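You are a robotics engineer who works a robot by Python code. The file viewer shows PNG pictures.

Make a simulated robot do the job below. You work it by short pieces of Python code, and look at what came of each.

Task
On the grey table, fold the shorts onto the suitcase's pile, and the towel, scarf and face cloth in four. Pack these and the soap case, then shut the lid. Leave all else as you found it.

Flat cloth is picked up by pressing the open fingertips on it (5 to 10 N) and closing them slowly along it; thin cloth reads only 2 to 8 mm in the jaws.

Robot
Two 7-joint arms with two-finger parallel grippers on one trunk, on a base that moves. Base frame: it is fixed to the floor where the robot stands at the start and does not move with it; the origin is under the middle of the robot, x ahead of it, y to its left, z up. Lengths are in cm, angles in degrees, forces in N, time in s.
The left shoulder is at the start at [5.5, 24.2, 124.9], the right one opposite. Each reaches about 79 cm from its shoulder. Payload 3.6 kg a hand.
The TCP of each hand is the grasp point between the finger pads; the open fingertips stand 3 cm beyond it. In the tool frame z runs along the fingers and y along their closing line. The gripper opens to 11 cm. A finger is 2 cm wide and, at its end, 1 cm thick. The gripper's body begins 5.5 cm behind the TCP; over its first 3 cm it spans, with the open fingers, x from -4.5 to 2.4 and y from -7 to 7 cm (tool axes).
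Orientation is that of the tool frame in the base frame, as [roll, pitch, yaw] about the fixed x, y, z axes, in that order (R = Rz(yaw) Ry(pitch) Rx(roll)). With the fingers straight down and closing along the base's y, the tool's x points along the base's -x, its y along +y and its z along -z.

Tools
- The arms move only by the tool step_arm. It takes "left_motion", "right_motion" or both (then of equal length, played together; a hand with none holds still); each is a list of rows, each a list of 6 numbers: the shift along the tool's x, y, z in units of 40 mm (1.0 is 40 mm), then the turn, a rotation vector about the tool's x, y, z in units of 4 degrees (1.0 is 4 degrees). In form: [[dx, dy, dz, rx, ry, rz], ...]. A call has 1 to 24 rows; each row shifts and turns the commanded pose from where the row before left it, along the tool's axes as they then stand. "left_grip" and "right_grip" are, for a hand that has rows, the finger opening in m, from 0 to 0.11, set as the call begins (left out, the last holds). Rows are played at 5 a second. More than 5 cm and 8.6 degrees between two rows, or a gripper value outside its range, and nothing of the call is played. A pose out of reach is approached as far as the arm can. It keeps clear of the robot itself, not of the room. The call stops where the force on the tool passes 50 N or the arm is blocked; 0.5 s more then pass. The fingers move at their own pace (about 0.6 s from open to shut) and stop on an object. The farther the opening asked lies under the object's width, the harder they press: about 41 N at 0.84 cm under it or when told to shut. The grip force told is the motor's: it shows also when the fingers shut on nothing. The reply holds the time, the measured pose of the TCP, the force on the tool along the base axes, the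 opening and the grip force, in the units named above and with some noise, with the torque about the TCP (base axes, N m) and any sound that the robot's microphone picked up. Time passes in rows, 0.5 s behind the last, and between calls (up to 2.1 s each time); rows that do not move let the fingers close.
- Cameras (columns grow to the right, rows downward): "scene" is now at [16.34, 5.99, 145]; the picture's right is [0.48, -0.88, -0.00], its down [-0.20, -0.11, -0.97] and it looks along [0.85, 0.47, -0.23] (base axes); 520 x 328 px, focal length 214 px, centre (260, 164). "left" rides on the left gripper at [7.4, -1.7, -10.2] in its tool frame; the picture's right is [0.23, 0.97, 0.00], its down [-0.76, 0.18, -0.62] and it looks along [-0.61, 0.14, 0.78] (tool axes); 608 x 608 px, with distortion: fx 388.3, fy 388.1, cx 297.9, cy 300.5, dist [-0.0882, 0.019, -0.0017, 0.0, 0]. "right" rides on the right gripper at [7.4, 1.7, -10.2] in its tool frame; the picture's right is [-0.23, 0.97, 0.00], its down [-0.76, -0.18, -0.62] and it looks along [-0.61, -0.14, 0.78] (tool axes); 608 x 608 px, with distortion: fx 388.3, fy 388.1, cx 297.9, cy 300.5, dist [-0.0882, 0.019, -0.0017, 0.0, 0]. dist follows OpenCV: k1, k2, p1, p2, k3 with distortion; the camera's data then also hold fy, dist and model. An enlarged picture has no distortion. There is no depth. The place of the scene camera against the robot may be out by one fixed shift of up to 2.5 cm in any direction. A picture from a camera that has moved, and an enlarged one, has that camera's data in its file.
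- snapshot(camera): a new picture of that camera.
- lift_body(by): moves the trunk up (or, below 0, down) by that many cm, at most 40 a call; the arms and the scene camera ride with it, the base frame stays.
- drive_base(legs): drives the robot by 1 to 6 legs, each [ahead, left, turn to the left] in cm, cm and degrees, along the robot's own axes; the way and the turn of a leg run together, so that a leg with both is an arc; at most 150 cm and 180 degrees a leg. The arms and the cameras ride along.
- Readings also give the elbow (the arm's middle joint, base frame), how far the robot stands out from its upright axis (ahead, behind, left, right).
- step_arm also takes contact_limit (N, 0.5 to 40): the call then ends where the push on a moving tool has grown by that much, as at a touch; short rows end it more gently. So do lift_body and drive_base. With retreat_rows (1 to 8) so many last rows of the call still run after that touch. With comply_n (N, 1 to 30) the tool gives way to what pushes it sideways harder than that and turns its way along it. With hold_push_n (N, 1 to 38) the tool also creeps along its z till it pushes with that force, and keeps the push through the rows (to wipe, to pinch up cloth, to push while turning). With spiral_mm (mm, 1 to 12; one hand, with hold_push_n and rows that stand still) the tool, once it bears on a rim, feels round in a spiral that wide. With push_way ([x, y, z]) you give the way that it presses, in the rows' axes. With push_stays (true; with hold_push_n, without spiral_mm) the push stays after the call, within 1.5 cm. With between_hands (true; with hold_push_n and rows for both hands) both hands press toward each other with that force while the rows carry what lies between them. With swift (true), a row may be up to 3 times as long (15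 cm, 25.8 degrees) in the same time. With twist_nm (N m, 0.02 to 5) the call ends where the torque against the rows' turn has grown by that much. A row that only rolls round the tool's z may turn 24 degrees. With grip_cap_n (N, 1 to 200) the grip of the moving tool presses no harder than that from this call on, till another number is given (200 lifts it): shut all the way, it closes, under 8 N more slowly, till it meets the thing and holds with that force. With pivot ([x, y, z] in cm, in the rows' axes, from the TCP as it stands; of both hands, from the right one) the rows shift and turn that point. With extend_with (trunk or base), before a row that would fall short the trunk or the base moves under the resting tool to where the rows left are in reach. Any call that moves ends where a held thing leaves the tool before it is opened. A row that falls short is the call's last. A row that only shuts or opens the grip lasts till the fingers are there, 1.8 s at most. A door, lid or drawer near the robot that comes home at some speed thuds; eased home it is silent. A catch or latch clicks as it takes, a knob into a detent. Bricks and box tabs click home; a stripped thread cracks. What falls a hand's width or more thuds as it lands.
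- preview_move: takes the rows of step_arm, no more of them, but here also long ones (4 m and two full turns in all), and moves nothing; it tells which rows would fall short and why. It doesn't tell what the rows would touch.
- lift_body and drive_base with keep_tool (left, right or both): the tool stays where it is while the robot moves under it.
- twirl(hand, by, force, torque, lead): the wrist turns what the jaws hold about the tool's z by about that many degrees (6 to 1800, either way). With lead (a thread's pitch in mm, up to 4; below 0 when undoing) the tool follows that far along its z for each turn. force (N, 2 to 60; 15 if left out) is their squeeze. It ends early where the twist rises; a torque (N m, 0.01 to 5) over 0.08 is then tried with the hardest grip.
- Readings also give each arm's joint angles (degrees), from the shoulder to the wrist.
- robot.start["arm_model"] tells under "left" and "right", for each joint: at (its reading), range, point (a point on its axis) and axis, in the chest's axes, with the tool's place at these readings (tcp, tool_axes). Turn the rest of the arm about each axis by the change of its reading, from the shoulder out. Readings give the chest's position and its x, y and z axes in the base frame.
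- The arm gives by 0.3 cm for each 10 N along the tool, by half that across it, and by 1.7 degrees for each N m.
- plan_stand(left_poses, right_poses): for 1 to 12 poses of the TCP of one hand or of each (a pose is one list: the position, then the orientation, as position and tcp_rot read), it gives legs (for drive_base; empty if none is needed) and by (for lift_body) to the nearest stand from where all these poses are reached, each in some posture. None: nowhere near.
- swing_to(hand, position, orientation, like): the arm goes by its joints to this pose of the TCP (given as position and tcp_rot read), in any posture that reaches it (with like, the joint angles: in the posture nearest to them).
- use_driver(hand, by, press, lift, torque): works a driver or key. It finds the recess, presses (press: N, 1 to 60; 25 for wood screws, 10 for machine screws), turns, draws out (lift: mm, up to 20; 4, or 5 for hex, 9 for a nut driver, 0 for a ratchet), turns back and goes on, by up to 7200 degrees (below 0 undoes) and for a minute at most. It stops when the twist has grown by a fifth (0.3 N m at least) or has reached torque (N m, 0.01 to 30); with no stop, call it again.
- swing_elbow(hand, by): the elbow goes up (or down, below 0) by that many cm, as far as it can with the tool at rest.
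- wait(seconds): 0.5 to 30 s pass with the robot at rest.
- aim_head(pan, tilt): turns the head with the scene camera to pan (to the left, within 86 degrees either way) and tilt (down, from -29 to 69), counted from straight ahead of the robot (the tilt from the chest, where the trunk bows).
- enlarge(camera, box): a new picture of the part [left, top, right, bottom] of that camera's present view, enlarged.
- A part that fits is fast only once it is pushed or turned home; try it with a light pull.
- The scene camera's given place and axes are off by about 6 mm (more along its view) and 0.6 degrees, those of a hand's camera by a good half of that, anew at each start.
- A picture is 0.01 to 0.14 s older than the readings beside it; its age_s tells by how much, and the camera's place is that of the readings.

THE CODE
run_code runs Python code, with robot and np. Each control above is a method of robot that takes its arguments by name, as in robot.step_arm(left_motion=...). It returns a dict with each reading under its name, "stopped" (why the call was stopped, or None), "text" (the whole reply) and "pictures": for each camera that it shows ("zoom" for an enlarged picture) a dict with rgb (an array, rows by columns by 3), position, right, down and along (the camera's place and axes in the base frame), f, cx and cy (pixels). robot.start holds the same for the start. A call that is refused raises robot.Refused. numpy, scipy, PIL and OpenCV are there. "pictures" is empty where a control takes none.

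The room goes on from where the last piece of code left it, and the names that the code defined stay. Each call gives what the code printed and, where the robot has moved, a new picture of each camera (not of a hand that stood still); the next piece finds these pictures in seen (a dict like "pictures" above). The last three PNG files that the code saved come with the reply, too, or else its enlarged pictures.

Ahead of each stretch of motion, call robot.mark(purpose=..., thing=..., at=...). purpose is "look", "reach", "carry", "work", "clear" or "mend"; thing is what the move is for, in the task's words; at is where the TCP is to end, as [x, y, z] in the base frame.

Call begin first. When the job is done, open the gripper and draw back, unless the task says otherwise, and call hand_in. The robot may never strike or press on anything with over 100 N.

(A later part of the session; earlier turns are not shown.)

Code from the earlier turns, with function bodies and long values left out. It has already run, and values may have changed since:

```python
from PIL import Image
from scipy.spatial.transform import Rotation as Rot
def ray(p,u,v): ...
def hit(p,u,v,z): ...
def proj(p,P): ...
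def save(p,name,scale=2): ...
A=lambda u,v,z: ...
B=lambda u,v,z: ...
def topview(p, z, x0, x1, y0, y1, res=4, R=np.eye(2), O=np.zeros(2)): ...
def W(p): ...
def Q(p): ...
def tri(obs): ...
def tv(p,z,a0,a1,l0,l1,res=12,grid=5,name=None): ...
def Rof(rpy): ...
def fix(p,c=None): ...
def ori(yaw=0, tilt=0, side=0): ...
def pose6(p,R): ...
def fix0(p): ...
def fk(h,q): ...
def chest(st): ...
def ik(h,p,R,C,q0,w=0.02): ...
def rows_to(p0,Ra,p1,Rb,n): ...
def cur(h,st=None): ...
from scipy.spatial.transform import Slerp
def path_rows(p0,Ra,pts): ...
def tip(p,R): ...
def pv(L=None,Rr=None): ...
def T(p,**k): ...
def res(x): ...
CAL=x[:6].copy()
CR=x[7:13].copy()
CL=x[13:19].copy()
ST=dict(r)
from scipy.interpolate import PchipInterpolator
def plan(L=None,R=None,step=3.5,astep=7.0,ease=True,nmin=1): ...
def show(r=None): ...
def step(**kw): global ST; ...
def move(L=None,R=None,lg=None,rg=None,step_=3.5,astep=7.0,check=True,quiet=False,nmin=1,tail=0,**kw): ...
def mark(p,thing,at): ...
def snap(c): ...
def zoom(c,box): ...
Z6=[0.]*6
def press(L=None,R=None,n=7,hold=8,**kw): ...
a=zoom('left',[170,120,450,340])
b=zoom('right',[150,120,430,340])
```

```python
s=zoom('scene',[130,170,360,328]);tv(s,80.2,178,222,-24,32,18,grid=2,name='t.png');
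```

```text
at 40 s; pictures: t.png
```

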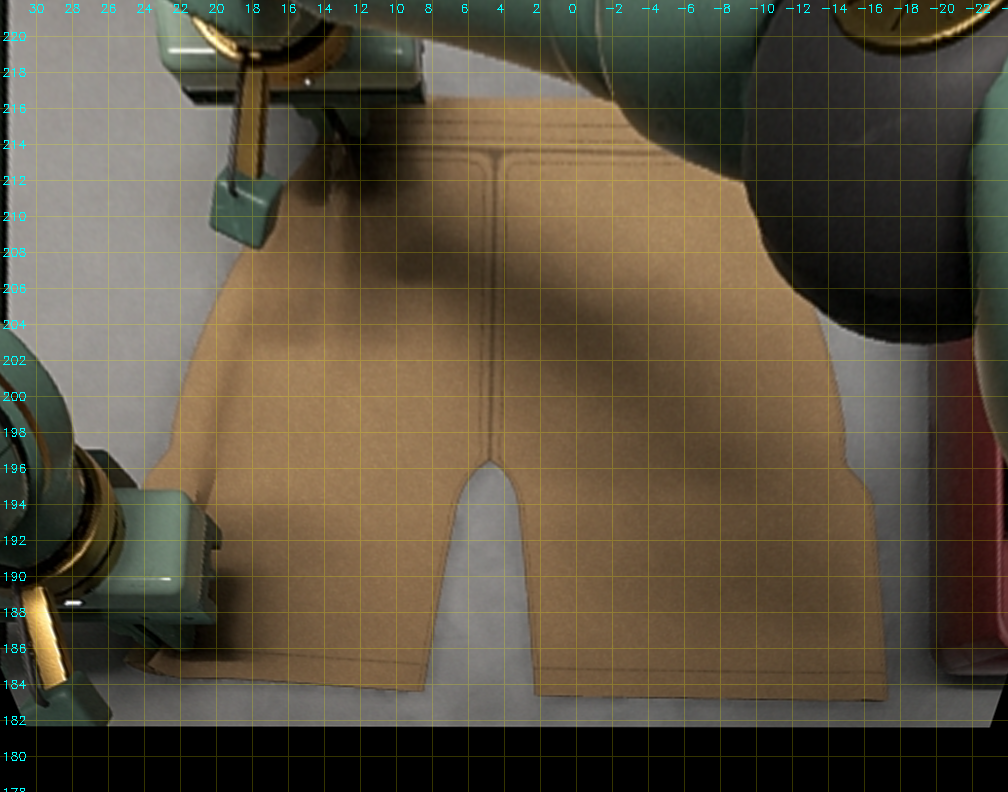

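```python
for sdl in (20,12,5,0):
    L=[T((186.7,20.5,86),tilt=-16),T((186.4,14,90.5),tilt=-24),T((186.2,5,92),tilt=-28,side=sdl*.3),T((186,-5,89.5),tilt=-27,side=sdl*.7),T((185.9,-12.0,84.5),tilt=-25,side=sdl)]
    Rr=[T((215.3,11.7,83.5),tilt=14,side=3),T((215.2,8.7,85.8),tilt=12,side=10),T((215.1,4.3,87),tilt=8,side=20),T((215,-0.5,85.7),tilt=5,side=30),T((214.9,-4.0,83.5),tilt=3,side=38)]
    t=pv(L,Rr);print(sdl,t[:200])
    if 'every row' in t:break
mark('work','shorts',(185.9,-12,87))
if 'every row' in t: move(L=L,R=Rr,step_=2.8,astep=6)
```

```text
20 left hand would fall short: row 5 (row 5: joint 2 at its end (1 is at the shoulder); short by 2.1 cm and 1.0 degrees; no clear posture reaches the last pose from here; it does with the base 0.0 cm ahe
12 every row is in reach
left tip [186.01 -11.89  84.17] z [-0.42  0.2  -0.89] y [0.   0.98 0.21] w 0.37 gf 38.2 F [4.32 1.46 0.1 ] q [61.4, -22.1, -94.3, 60.2, 121.9, -118.7, 128.0]
right tip [214.78  -4.23  83.25] z [ 0.05  0.61 -0.79] y [0.   0.79 0.61] w 0.54 gf 33.2 F [-3.41 -1.34 -0.5 ] q [68.3, 29.4, -90.7, 71.3, -88.0, 51.4, -166.6]
["left joints allow a turn about the tool's z of: [40.0, -50.0]", "right joints allow a turn about the tool's z of: [340.0, 0.0]"]
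at 44 s; pictures: scene, right, left
```

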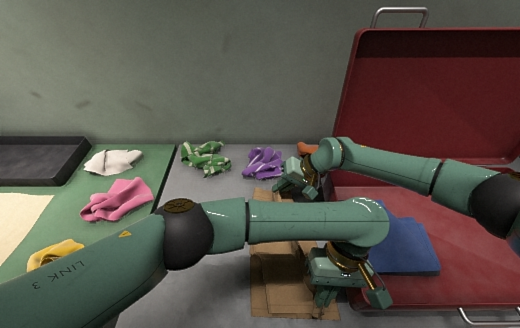

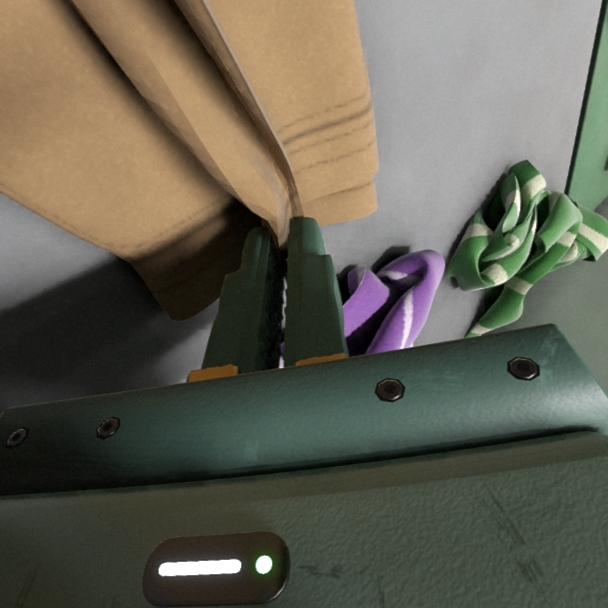

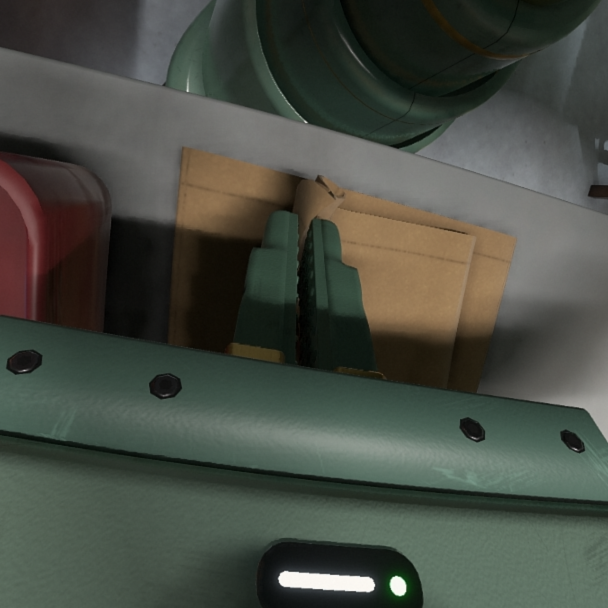

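```python
a=tv(snap('left'),80.5,178,198,-24,10,20,grid=2);b=tv(snap('right'),80.5,200,222,-24,10,20,grid=2)
s=zoom('scene',[220,170,380,328]);c=tv(s,80.5,180,222,-24,10,20,grid=2)
Image.fromarray(np.hstack([np.vstack([b,a]),c])).save('t.png')
```

```text
at 44 s; pictures: t.png
```

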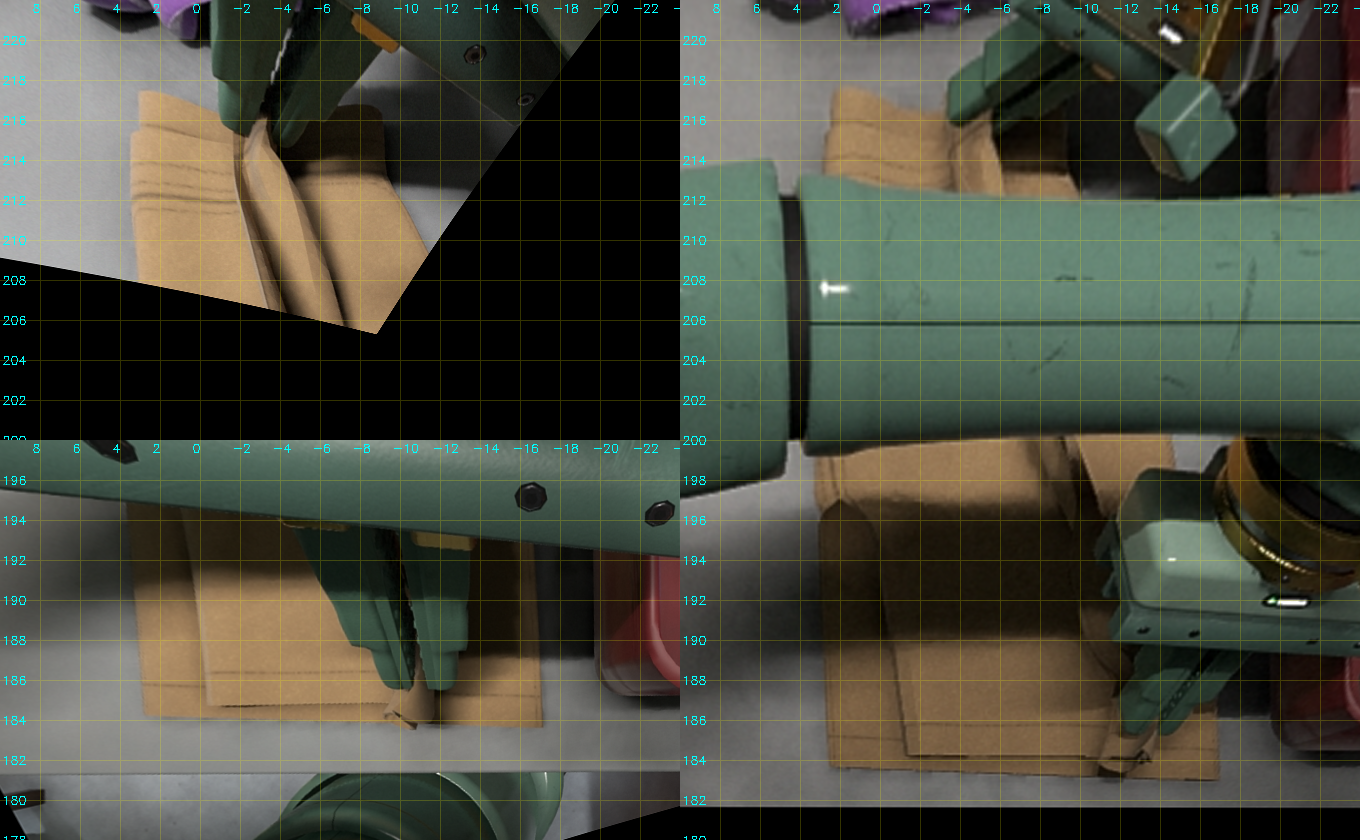

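```python
mark('work','shorts',(186.5,-11,86))
move(L=[T((186.3,-11.2,83.2),tilt=-25,side=12)],R=[T((214.5,-4.0,83.3),tilt=3,side=38)],quiet=True)
mark('clear','shorts',(186.5,-11,86))
r=step(left_motion=[Z6]*3,right_motion=[Z6]*3,left_grip=0.045,right_grip=0.04);show()
```

```text
left tip [186.14 -11.25  83.11] z [-0.43  0.19 -0.88] y [-0.    0.98  0.21] w 4.52 gf 0.1 F [ 0.06 -0.28  0.2 ] q [60.1, -20.7, -94.2, 60.2, 120.5, -117.4, 126.4]
right tip [214.66  -3.83  83.39] z [ 0.06  0.62 -0.79] y [0.   0.79 0.62] w 4.05 gf 0.0 F [ 0.5   0.03 -0.5 ] q [68.1, 29.5, -90.6, 72.4, -88.6, 50.3, -165.1]
["left joints allow a turn about the tool's z of: [60.0, -50.0]", "right joints allow a turn about the tool's z of: [340.0, 0.0]"]
at 46 s; pictures: scene, right, left
```

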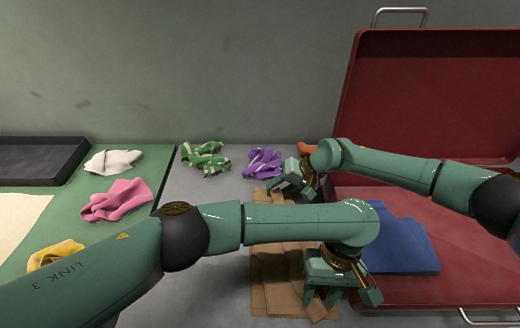

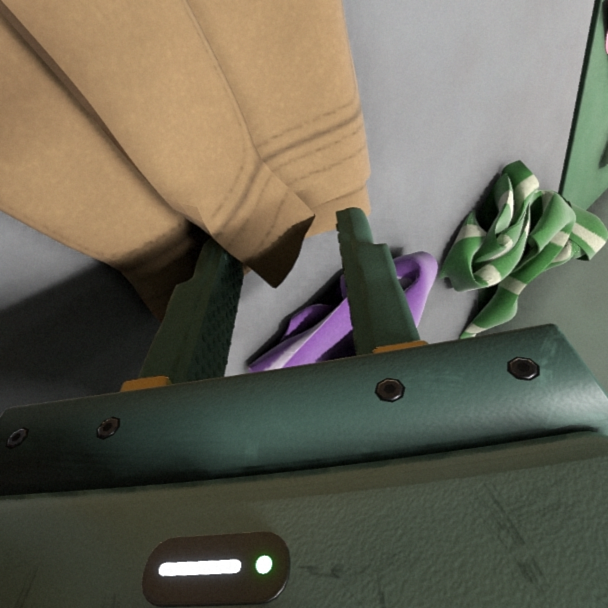

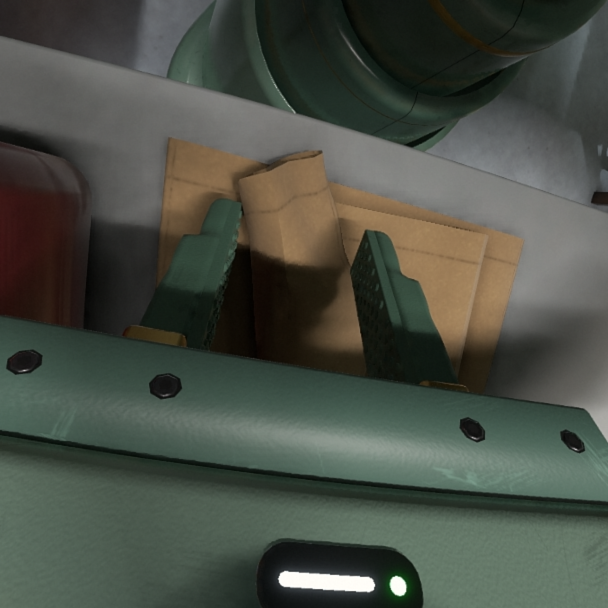

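```python
l1=snap('left');s=zoom('scene',[250,230,380,328]);save(s,'a.png')
a=tv(l1,82,178,198,-24,10,20,grid=2);b=tv(snap('right'),82,200,222,-24,10,20,grid=2)
s2=zoom('scene',[220,170,380,328]);c=tv(s2,82,180,222,-24,10,20,grid=2)
Image.fromarray(np.hstack([np.vstack([b,a]),c])).save('t.png')
```

```text
at 46 s; pictures: a.png, t.png
```

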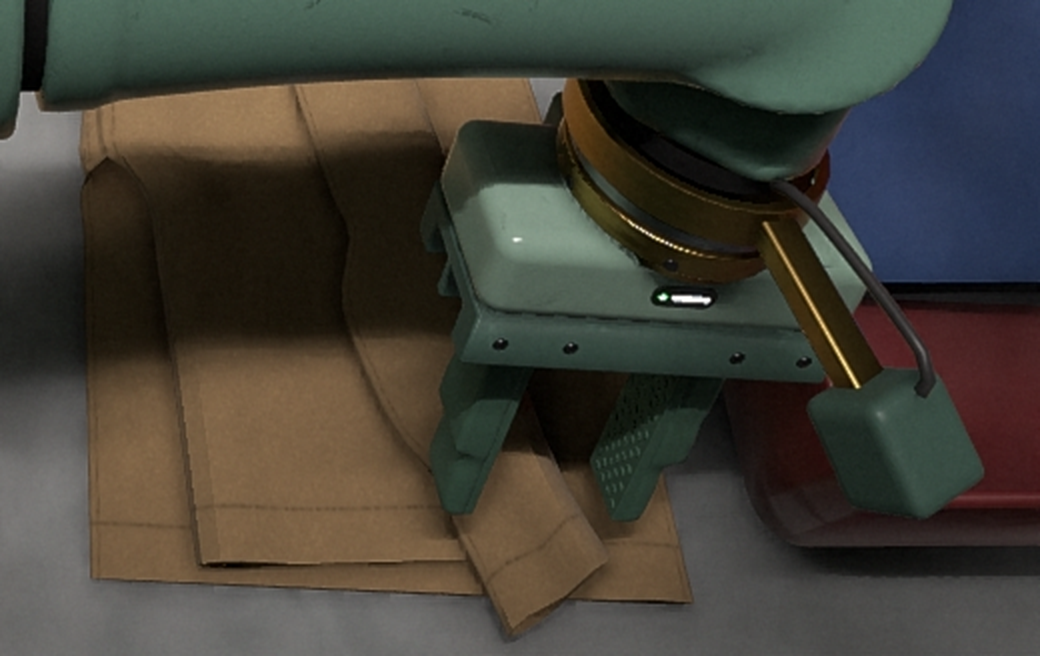

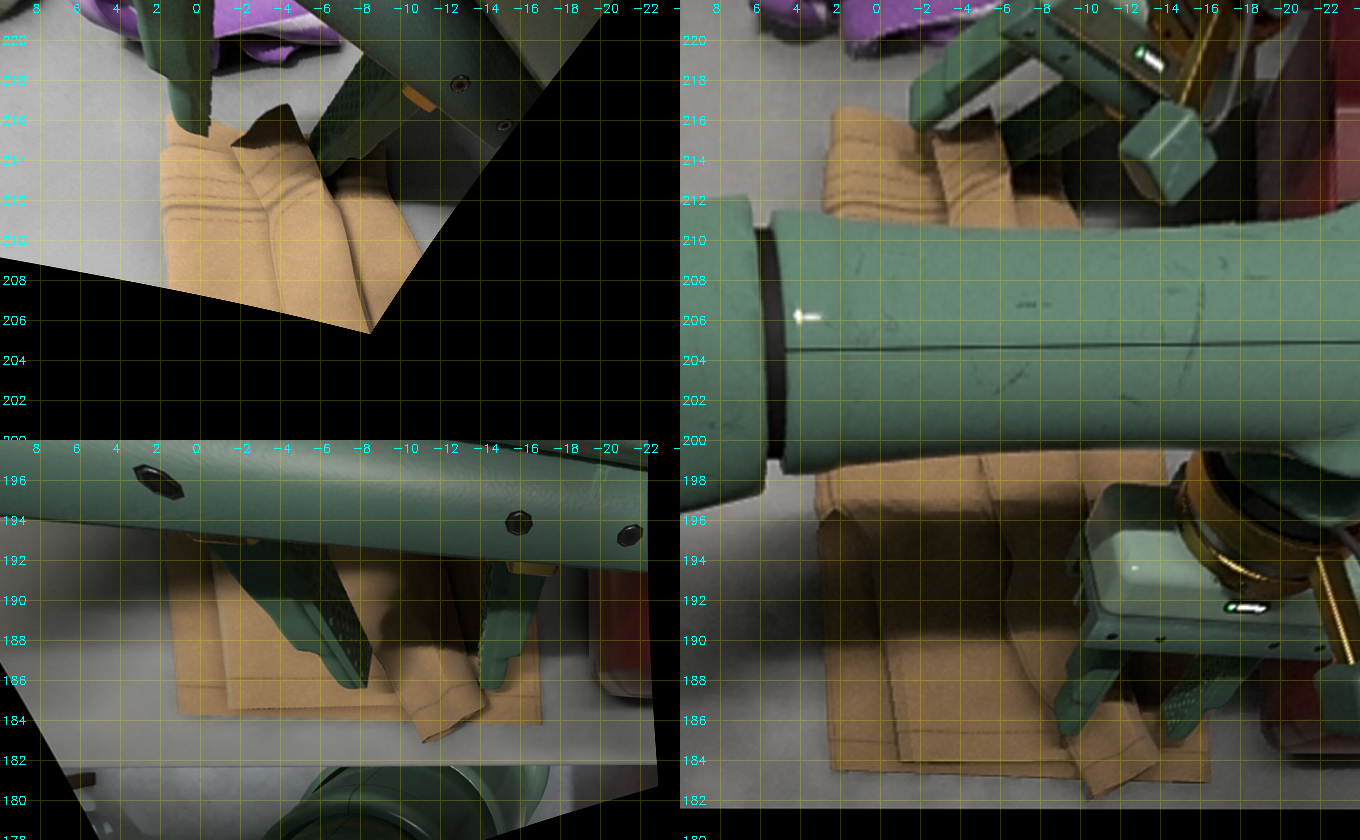

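```python
mark('work','shorts',(186,-15,85))
move(L=[T((186.0,-11.0,82.5),tilt=-25,side=-3),T((185.6,-15.8,82.5),tilt=-25,side=-17)],R=[T((214,-4.6,82.4),tilt=3,side=14),T((213.5,-11,82.2),tilt=3,side=0)],step_=1.5,astep=5)
```

```text
left tip [185.62 -15.77  82.56] z [-0.43 -0.26 -0.86] y [ 0.    0.96 -0.29] w 4.52 gf 0.1 F [-0.59  1.11  0.9 ] q [48.6, -9.7, -82.0, 75.6, 98.5, -96.5, 104.3]
right tip [213.51 -11.08  82.23] z [ 0.06  0.   -1.  ] y [-0.  1.  0.] w 4.05 gf 0.1 F [0.17 0.25 0.2 ] q [86.4, 21.7, -115.5, 78.5, -115.6, 68.5, -137.5]
["left joints allow a turn about the tool's z of: [270.0, -70.0]", "right joints allow a turn about the tool's z of: [330.0, -30.0]"]
at 48 s; pictures: scene, right, left
```

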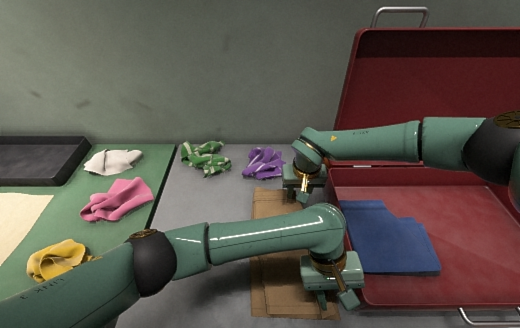

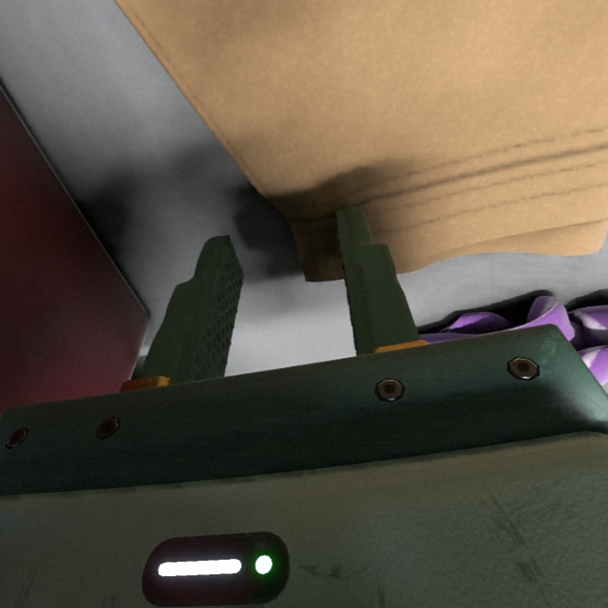

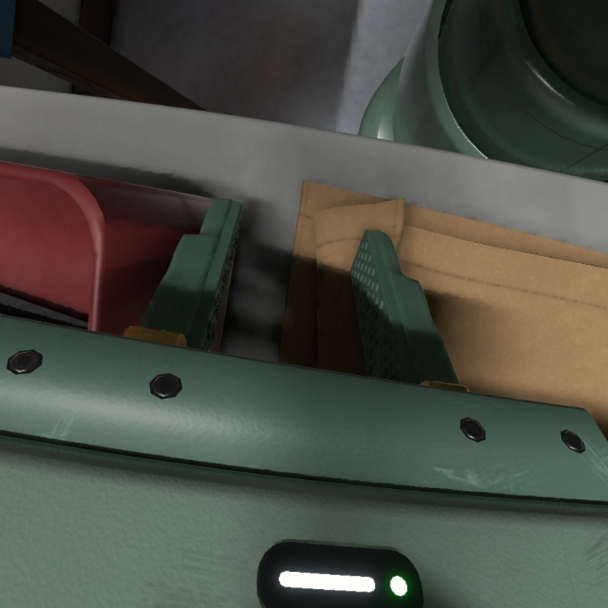

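```python
s=snap('scene');sp=zoom('scene',[330,180,470,300]);tv(sp,82,182,222,-50,-15,18,grid=2,name='t.png')
for sl,sr in((-25,8),(-30,10),(-35,12)):
  L=[T((185.6,-16.5,85.5),tilt=-25,side=-17),T((192,-3,89),tilt=-15,side=-22,yaw=-40),T((199,0.5,85),yaw=-90,side=sl),T((199,0.5,81),yaw=-90,side=sl),T((203,0.5,104),yaw=-90,side=sl),T((207,-24.5,104),yaw=-90,side=sl-10),T((207,-24.5,98),yaw=-90,side=sl-10),T((195,-24.5,85),yaw=-90,side=sl-10)]
  Rr=[T((213.5,-11.5,85),tilt=3),T((209,-13,89),yaw=-40,side=5),T((199,-12,85),yaw=-90,side=sr),T((199,-12,81),yaw=-90,side=sr),T((203,-12,104),yaw=-90,side=sr),T((207,-37,104),yaw=-90,side=sr-10),T((207,-37,98),yaw=-90,side=sr-10),T((195,-37,85),yaw=-90,side=sr-10)]
  print(sl,sr,pv(L,Rr))
```

```text
-25 8 every row is in reach
-30 10 every row is in reach
-35 12 every row is in reach
at 48 s; pictures: scene, t.png
```

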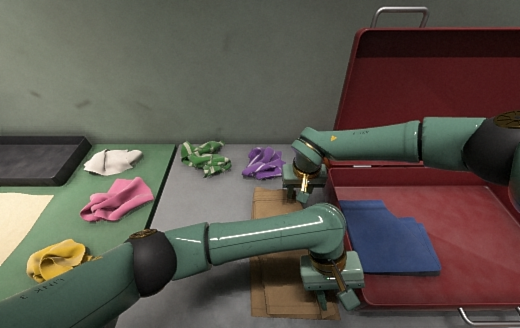

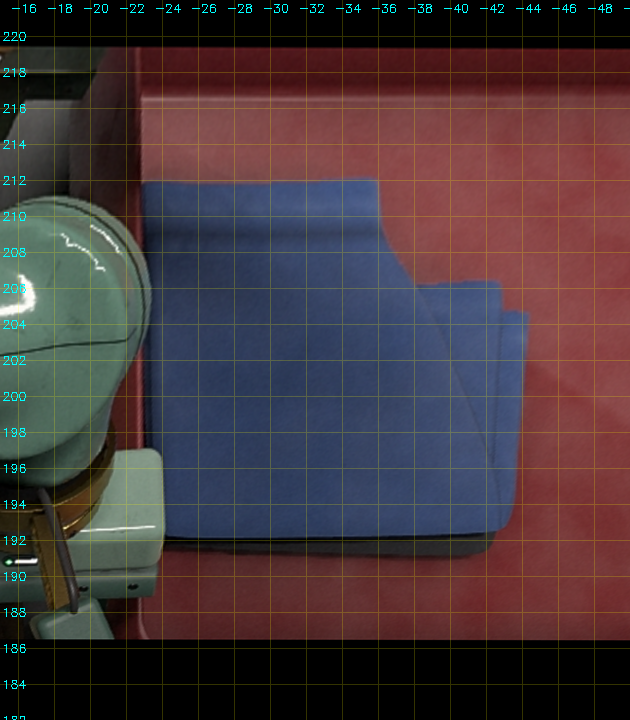

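```python
mark('reach','shorts',(199,1.5,88))
L=[T((185.6,-17.0,84.5),tilt=-25,side=-19),T((191,-4,90),tilt=-15,side=-22,yaw=-40),T((199,0.5,85),yaw=-90,side=-22)]
Rr=[T((213.5,-11.5,84.5),tilt=3),T((209,-13,89),yaw=-40,side=5),T((199,-12,85),yaw=-90,side=8)]
move(L=L,R=Rr,lg=6,rg=6,step_=2.5)
a=tv(snap('left'),81,180,220,-24,10,18,grid=2);b=tv(snap('right'),81,180,220,-24,10,18,grid=2)
Image.fromarray(np.hstack([a,b])).save('t.png')
```

```text
left tip [198.92   0.58  85.01] z [ 0.   -0.37 -0.93] y [1. 0. 0.] w 6.02 gf 0.0 F [ 0.11 -0.19  0.3 ] q [45.7, 21.8, -68.7, 106.6, 80.6, -94.7, 10.3]
right tip [198.98 -11.86  85.08] z [-0.    0.13 -0.99] y [ 1. -0. -0.] w 6.02 gf 0.0 F [ 0.19  0.47 -0.2 ] q [78.6, 42.4, -105.1, 116.1, -133.8, 76.8, -32.8]
["left joints allow a turn about the tool's z of: [180.0, -170.0]", "right joints allow a turn about the tool's z of: [230.0, -160.0]"]
at 52 s; pictures: scene, right, left, t.png
```

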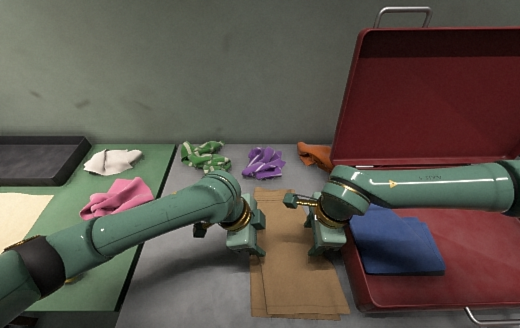

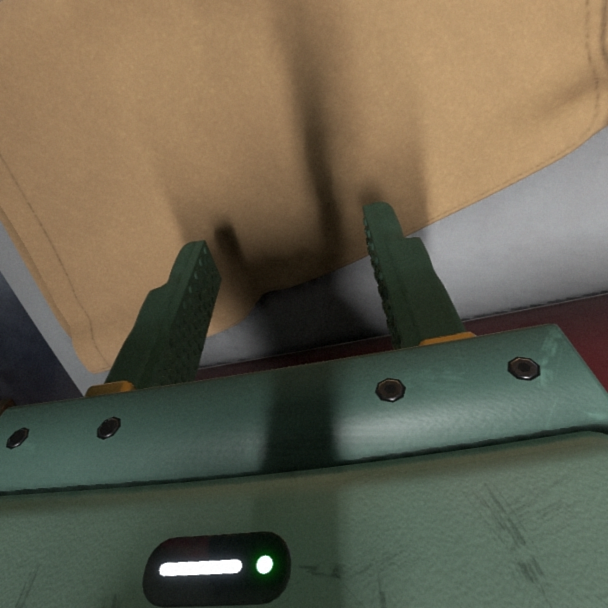

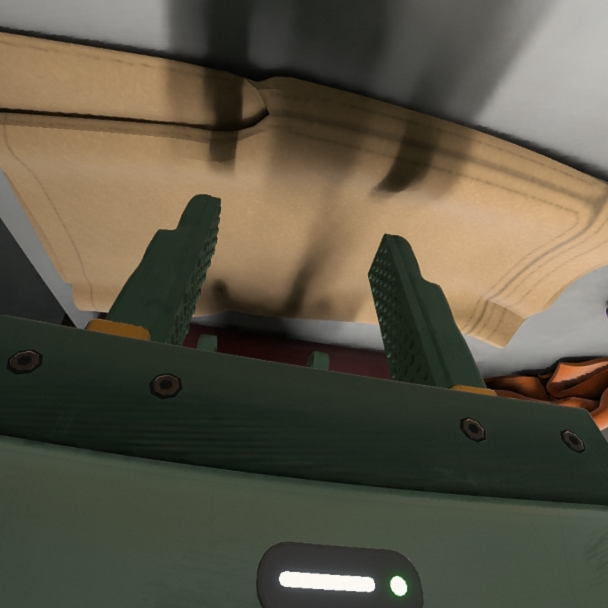

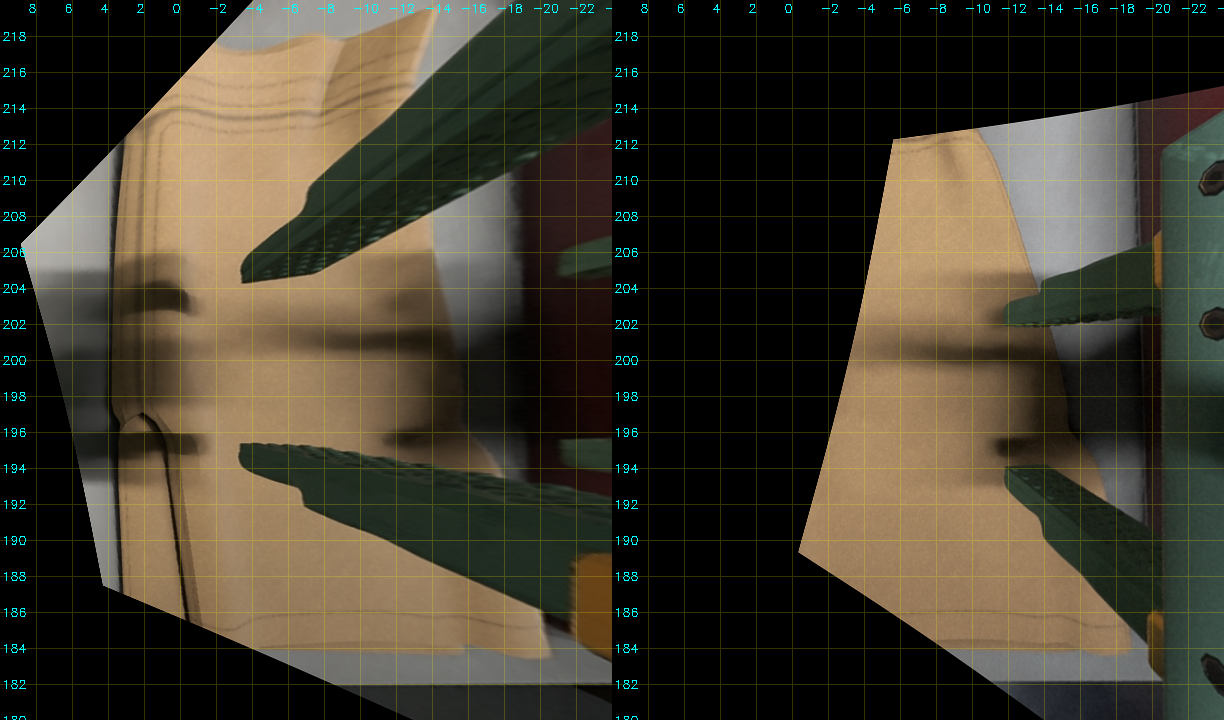

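```python
mark('reach','shorts',(198.5,0,84))
move(L=[T((198.5,-0.5,82.6),yaw=-90,side=-20)],R=[T((198.5,-11.4,82.3),yaw=-90,side=8)],quiet=True)
r=press(L=[],R=[],n=9,hold=9);show()
mark('work','shorts',(198.5,0,84))
r=step(left_motion=[Z6]*8,right_motion=[Z6]*8,left_grip=0,right_grip=0,hold_push_n=9,grip_cap_n=35);show()
```

```text
left tip [198.45  -1.32  80.51] z [ 0.   -0.35 -0.94] y [1. 0. 0.] w 6.02 gf 0.0 F [-0.29  2.83  9.5 ] q [42.9, 17.0, -71.3, 98.4, 74.0, -90.5, 6.7]
right tip [198.53 -11.17  80.62] z [-0.    0.14 -0.99] y [1.   0.01 0.  ] w 6.02 gf 0.0 F [ 0.98 -1.97  8.3 ] q [72.9, 39.5, -106.4, 110.8, -137.3, 72.1, -31.6]
["left joints allow a turn about the tool's z of: [180.0, -180.0]", "right joints allow a turn about the tool's z of: [230.0, -170.0]"]
left tip [198.49  -1.53  80.59] z [ 0.   -0.35 -0.94] y [ 1. -0.  0.] w 0.61 gf 38.1 F [1.94 0.03 9.7 ] q [42.9, 16.8, -71.3, 98.3, 74.0, -90.2, 6.5]
right tip [198.52 -10.99  80.66] z [ 0.    0.14 -0.99] y [1. 0. 0.] w 0.88 gf 30.3 F [-0.53  0.11 10.5 ] q [72.8, 39.4, -106.3, 111.0, -137.8, 72.2, -31.1]
["left joints allow a turn about the tool's z of: [180.0, -180.0]", "right joints allow a turn about the tool's z of: [230.0, -170.0]"]
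at 58 s; pictures: scene, right, left
```

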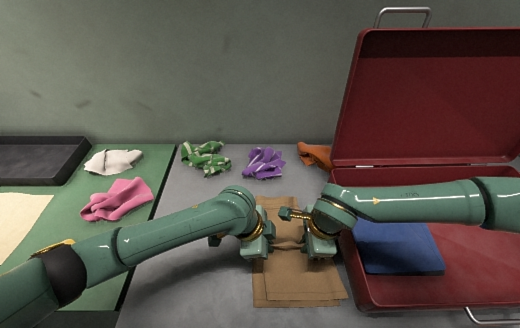

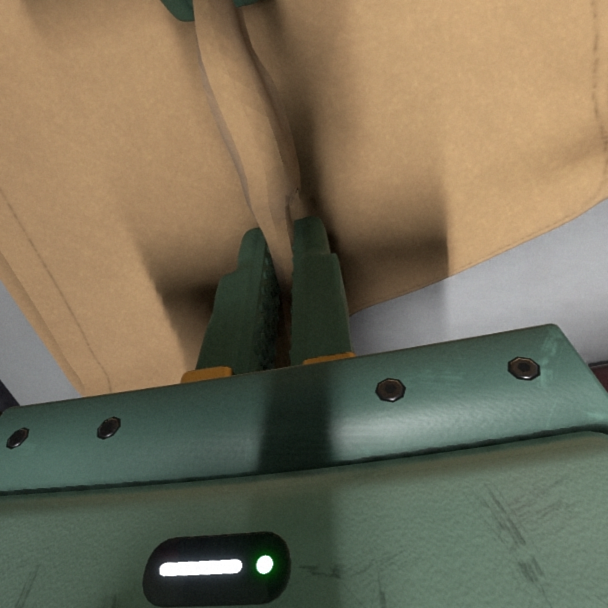

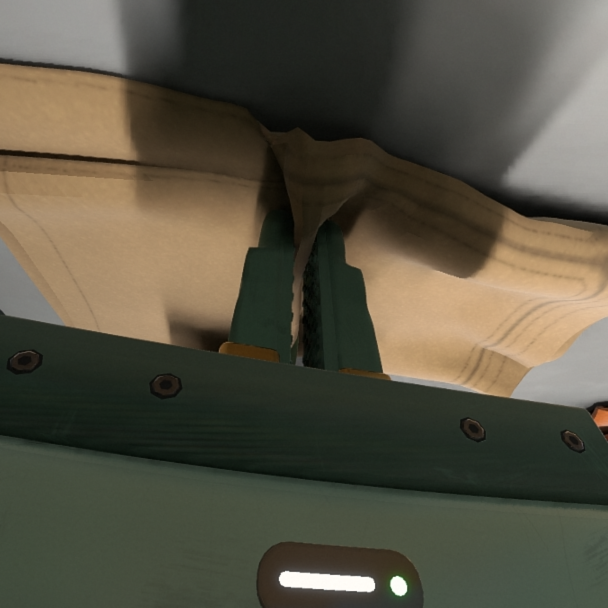

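```python
mark('carry','shorts',(204,-1.5,104))
move(L=[T((199.5,-1.4,90),yaw=-90,side=-22),T((204,-2.0,102),yaw=-90,side=-25)],R=[T((199.5,-11.0,90),yaw=-90,side=8),T((204,-11.7,102),yaw=-90,side=6)],step_=2.2)
```

```text
left tip [204.1   -2.11 101.53] z [ 0.   -0.42 -0.91] y [1. 0. 0.] w 0.61 gf 37.8 F [ 0.15 -2.86 -1.8 ] q [67.9, 16.8, -63.6, 104.7, 106.4, -106.8, 21.9]
right tip [204.05 -11.78 101.69] z [-0.    0.11 -0.99] y [ 1.   -0.   -0.01] w 0.78 gf 32.9 F [-0.09  2.94  1.  ] q [98.8, 41.9, -96.3, 114.7, -116.1, 95.2, -46.1]
["left joints allow a turn about the tool's z of: [210.0, -160.0]", "right joints allow a turn about the tool's z of: [250.0, -130.0]"]
at 61 s; pictures: scene, right, left
```

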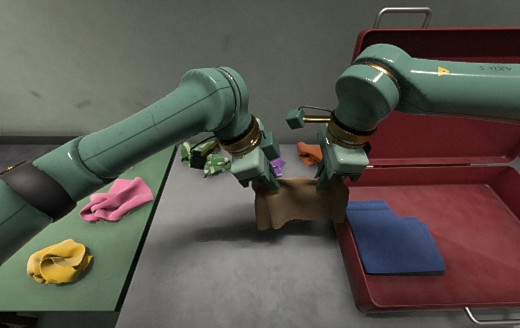

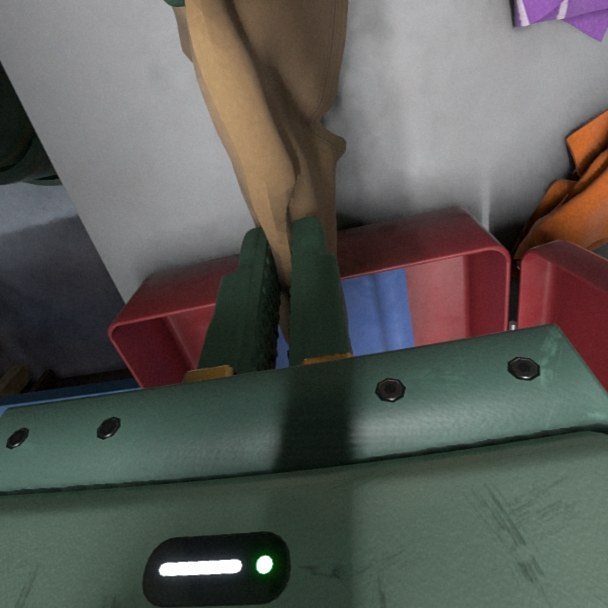

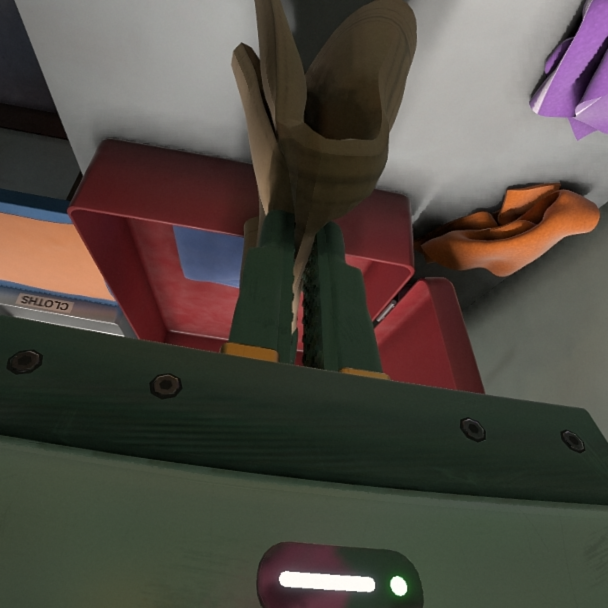

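```python
def both(a,z,l,tilt,sl=-27,sr=2,sep=9.5):
    return T((a,l,z),yaw=-90,side=sl,tilt=tilt),T((a,l-sep,z),yaw=-90,side=sr,tilt=tilt)
wp=[both(206,106,-8,5,sl=-26,sr=5),both(209.5,106.5,-21,12),both(212,103,-27.6,20),both(212.5,99,-27.6,22)]
wp2=[both(209,96.2,-27.6,22),both(204,93.5,-27.6,21),both(199.5,89.5,-27.6,18),both(196.3,85.3,-27.6,15)]
t=pv([w[0] for w in wp+wp2],[w[1] for w in wp+wp2]);print(t)
if 'every row' in t:
    mark('carry','shorts',(211,-27,102))
    move(L=[w[0] for w in wp],R=[w[1] for w in wp],step_=2.2)
```

```text
left hand would fall short: row 3, 4, 5, 6, 7, 8 (row 3: joint 2 at its end (1 is at the shoulder); short by 2.3 cm and 2.0 degrees; the last pose is in reach with the trunk moved by -5.0 cm; with extend_with the robot looks for a place from which the rows are in reach)
at 64 s; pictures: scene
```

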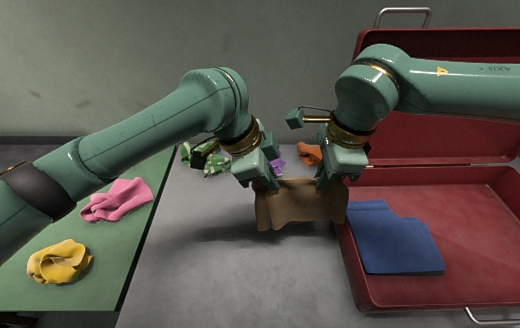

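```python
for sl,sl2,tl in((-35,-32,15),(-38,-35,12),(-42,-36,10),(-45,-38,10),(-42,-36,5)):
    wp=[both(206,106,-8,5,sl=-30,sr=5),both(209.5,106.5,-21,12,sl,-3),both(212,103,-27.4,20,sl,-6),both(212.5,99,-27.4,22,sl,-6)]
    wp2=[both(209,96.2,-27.4,22,sl,-6),both(204,93.5,-27.4,19,sl,-6),both(199.5,89.7,-27.4,(tl+19)/2,sl,-6),both(196.3,85.8,-27.4,tl,sl2,-4)]
    t=pv([w[0] for w in wp+wp2],[w[1] for w in wp+wp2]);print(sl,sl2,tl,t[:150])
```

```text
-35 -32 15 every row is in reach
-38 -35 12 every row is in reach
-42 -36 10 every row is in reach
-45 -38 10 every row is in reach
-42 -36 5 every row is in reach
at 66 s; pictures: scene
```

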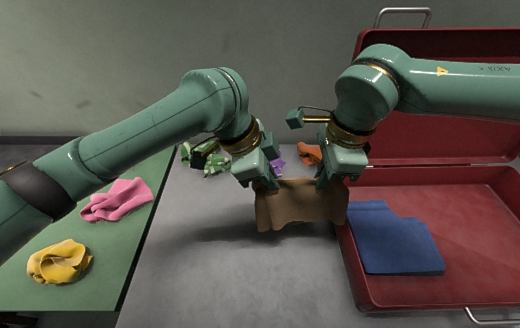

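```python
sl,sl2,tl=-35,-32,12
wp=[both(206,106,-8,5,sl=-29,sr=4,sep=9.4),both(209.5,106.5,-21,12,sl,-1,sep=9.2),both(212,103,-27.4,20,sl,-2,sep=9.2),both(212,99.5,-27.4,22,sl,-2,sep=9.2)]
mark('carry','shorts',(211,-26,102))
move(L=[w[0] for w in wp],R=[w[1] for w in wp],step_=2.2)
```

```text
left tip [211.91 -27.39  99.37] z [ 0.37 -0.53 -0.76] y [0.93 0.21 0.3 ] w 0.61 gf 37.5 F [ 0.73 -1.44 -1.6 ] q [73.4, -23.4, -76.8, 54.3, 64.6, -67.2, 12.8]
right tip [212.01 -36.65  99.62] z [ 0.37 -0.03 -0.93] y [0.93 0.02 0.37] w 0.75 gf 34.4 F [-0.31  1.88  0.8 ] q [99.2, 73.0, -103.2, 110.6, -130.1, 76.5, -69.5]
["left joints allow a turn about the tool's z of: [190.0, -160.0]", "right joints allow a turn about the tool's z of: [250.0, -110.0]"]
at 70 s; pictures: scene, right, left
```

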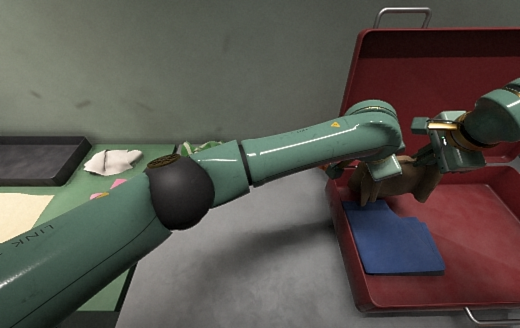

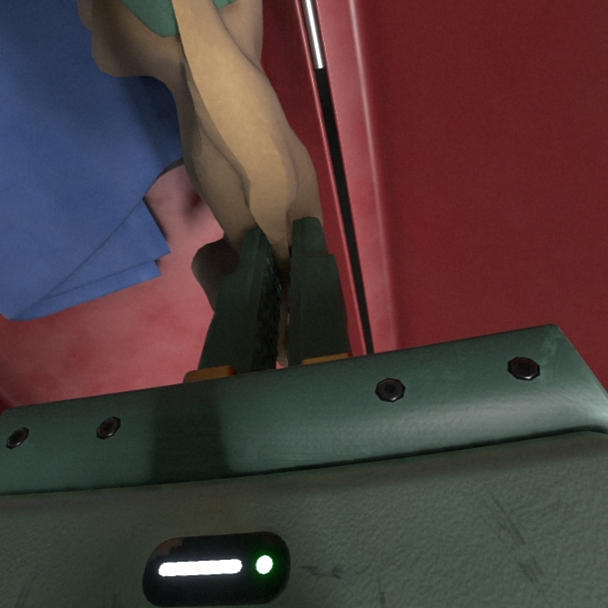

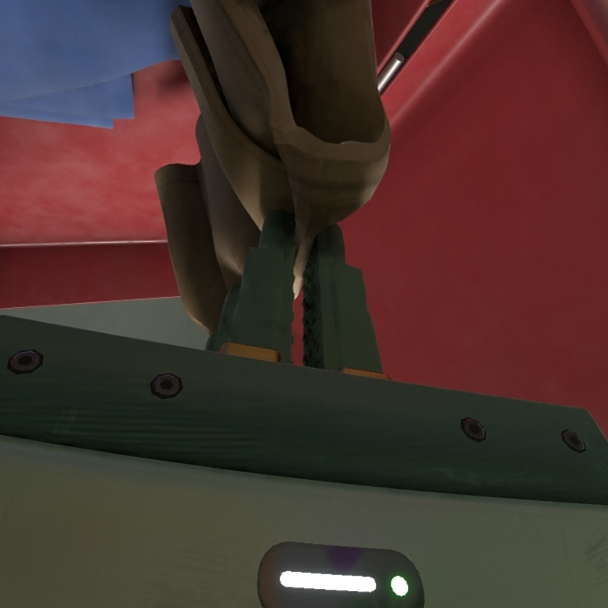

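```python
wp2=[both(209.5,96.3,-27.4,22,sl,-2,sep=9.3),both(204.5,93.3,-27.4,19,sl,-2,sep=9.3),both(199.8,89.5,-27.4,15,sl,-2,sep=9.3),both(196.5,86.0,-27.4,12,sl2,0,sep=9.3)]
mark('carry','shorts',(196,-26,88.5))
move(L=[w[0] for w in wp2],R=[w[1] for w in wp2],step_=1.6)
s=zoom('scene',[330,170,490,310]);save(s,'a.png')
```

```text
left tip [196.52 -27.47  86.01] z [ 0.21 -0.52 -0.83] y [0.98 0.11 0.18] w 0.61 gf 37.2 F [ 1.56 -1.99 -1.2 ] q [55.9, -20.3, -90.9, 68.7, 54.4, -67.1, 26.2]
right tip [196.56 -36.75  85.95] z [ 0.21 -0.   -0.98] y [ 0.98 -0.    0.21] w 0.75 gf 34.7 F [-0.39  1.58  1.6 ] q [80.5, 84.5, -111.5, 124.6, -142.5, 63.1, -54.0]
["left joints allow a turn about the tool's z of: [210.0, -10.0]", "right joints allow a turn about the tool's z of: [220.0, -120.0]"]
at 74 s; pictures: scene, right, left, a.png
```

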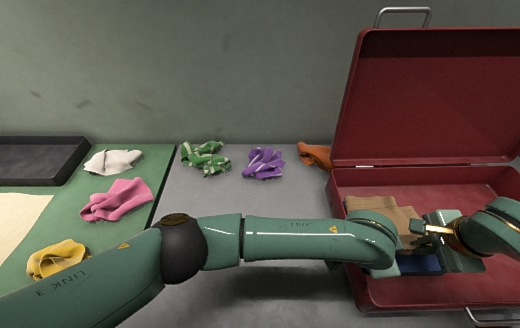

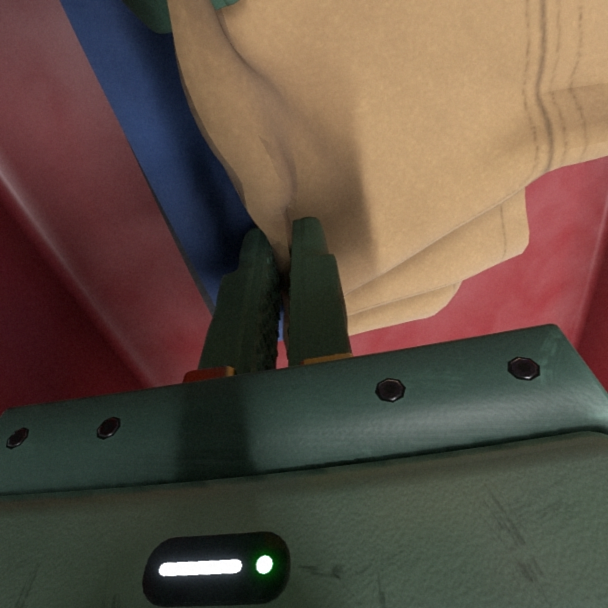

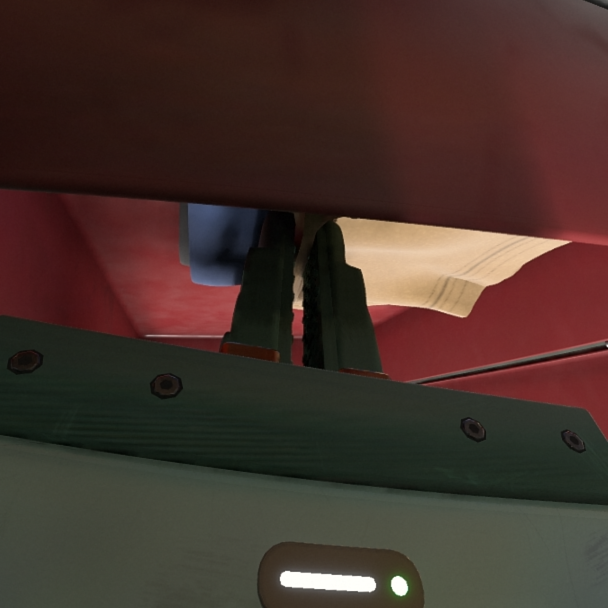

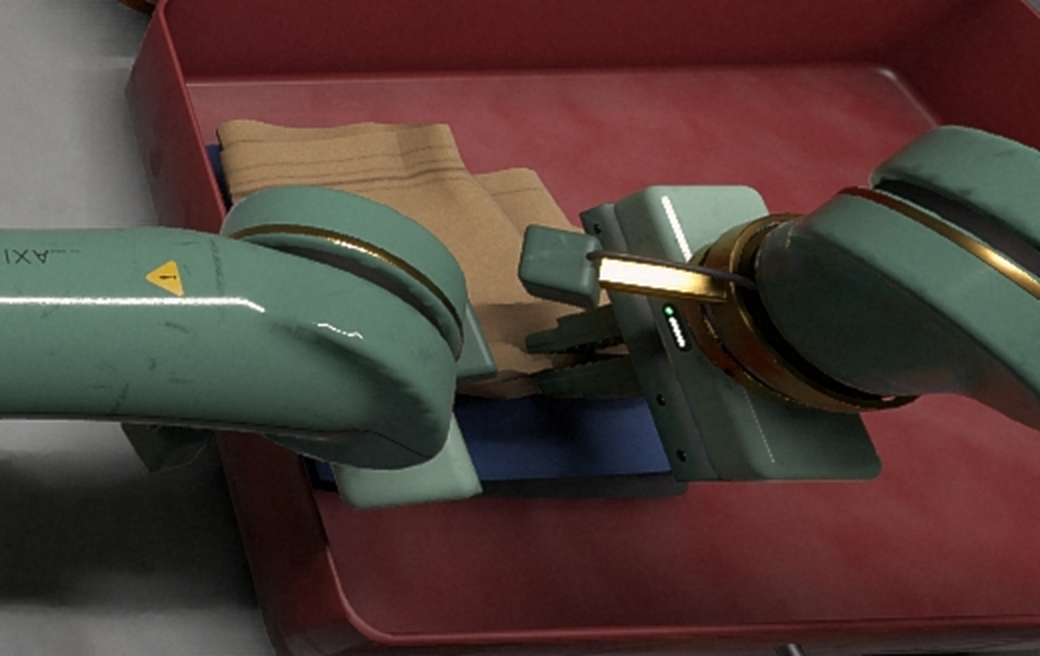

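```python
w=both(195.5,85.7,-27.2,11,sl2,0,sep=9.3)
move(L=[w[0]],R=[w[1]],quiet=True)
mark('clear','shorts',(200,-5,104))
r=step(left_motion=[Z6]*3,right_motion=[Z6]*3,left_grip=0.065,right_grip=0.065);show()
g=zoom('scene',[170,128,250,186]);save(g,'a.png')
pu=zoom('scene',[228,132,308,186]);save(pu,'b.png')
o=zoom('scene',[275,128,355,182]);save(o,'c.png')
```

```text
left tip [195.57 -27.21  85.68] z [ 0.19 -0.52 -0.84] y [0.98 0.1  0.16] w 6.49 gf 0.1 F [ 0.17 -0.11  0.2 ] q [55.5, -19.9, -91.0, 69.7, 55.9, -68.2, 25.9]
right tip [195.49 -36.52  85.69] z [ 0.19 -0.   -0.98] y [0.98 0.   0.19] w 6.46 gf 0.1 F [-0.06  0.28  0.  ] q [79.8, 84.9, -111.7, 125.6, -142.6, 63.8, -54.6]
["left joints allow a turn about the tool's z of: [210.0, -20.0]", "right joints allow a turn about the tool's z of: [220.0, -120.0]"]
at 76 s; pictures: scene, right, left, a.png, b.png, c.png
```

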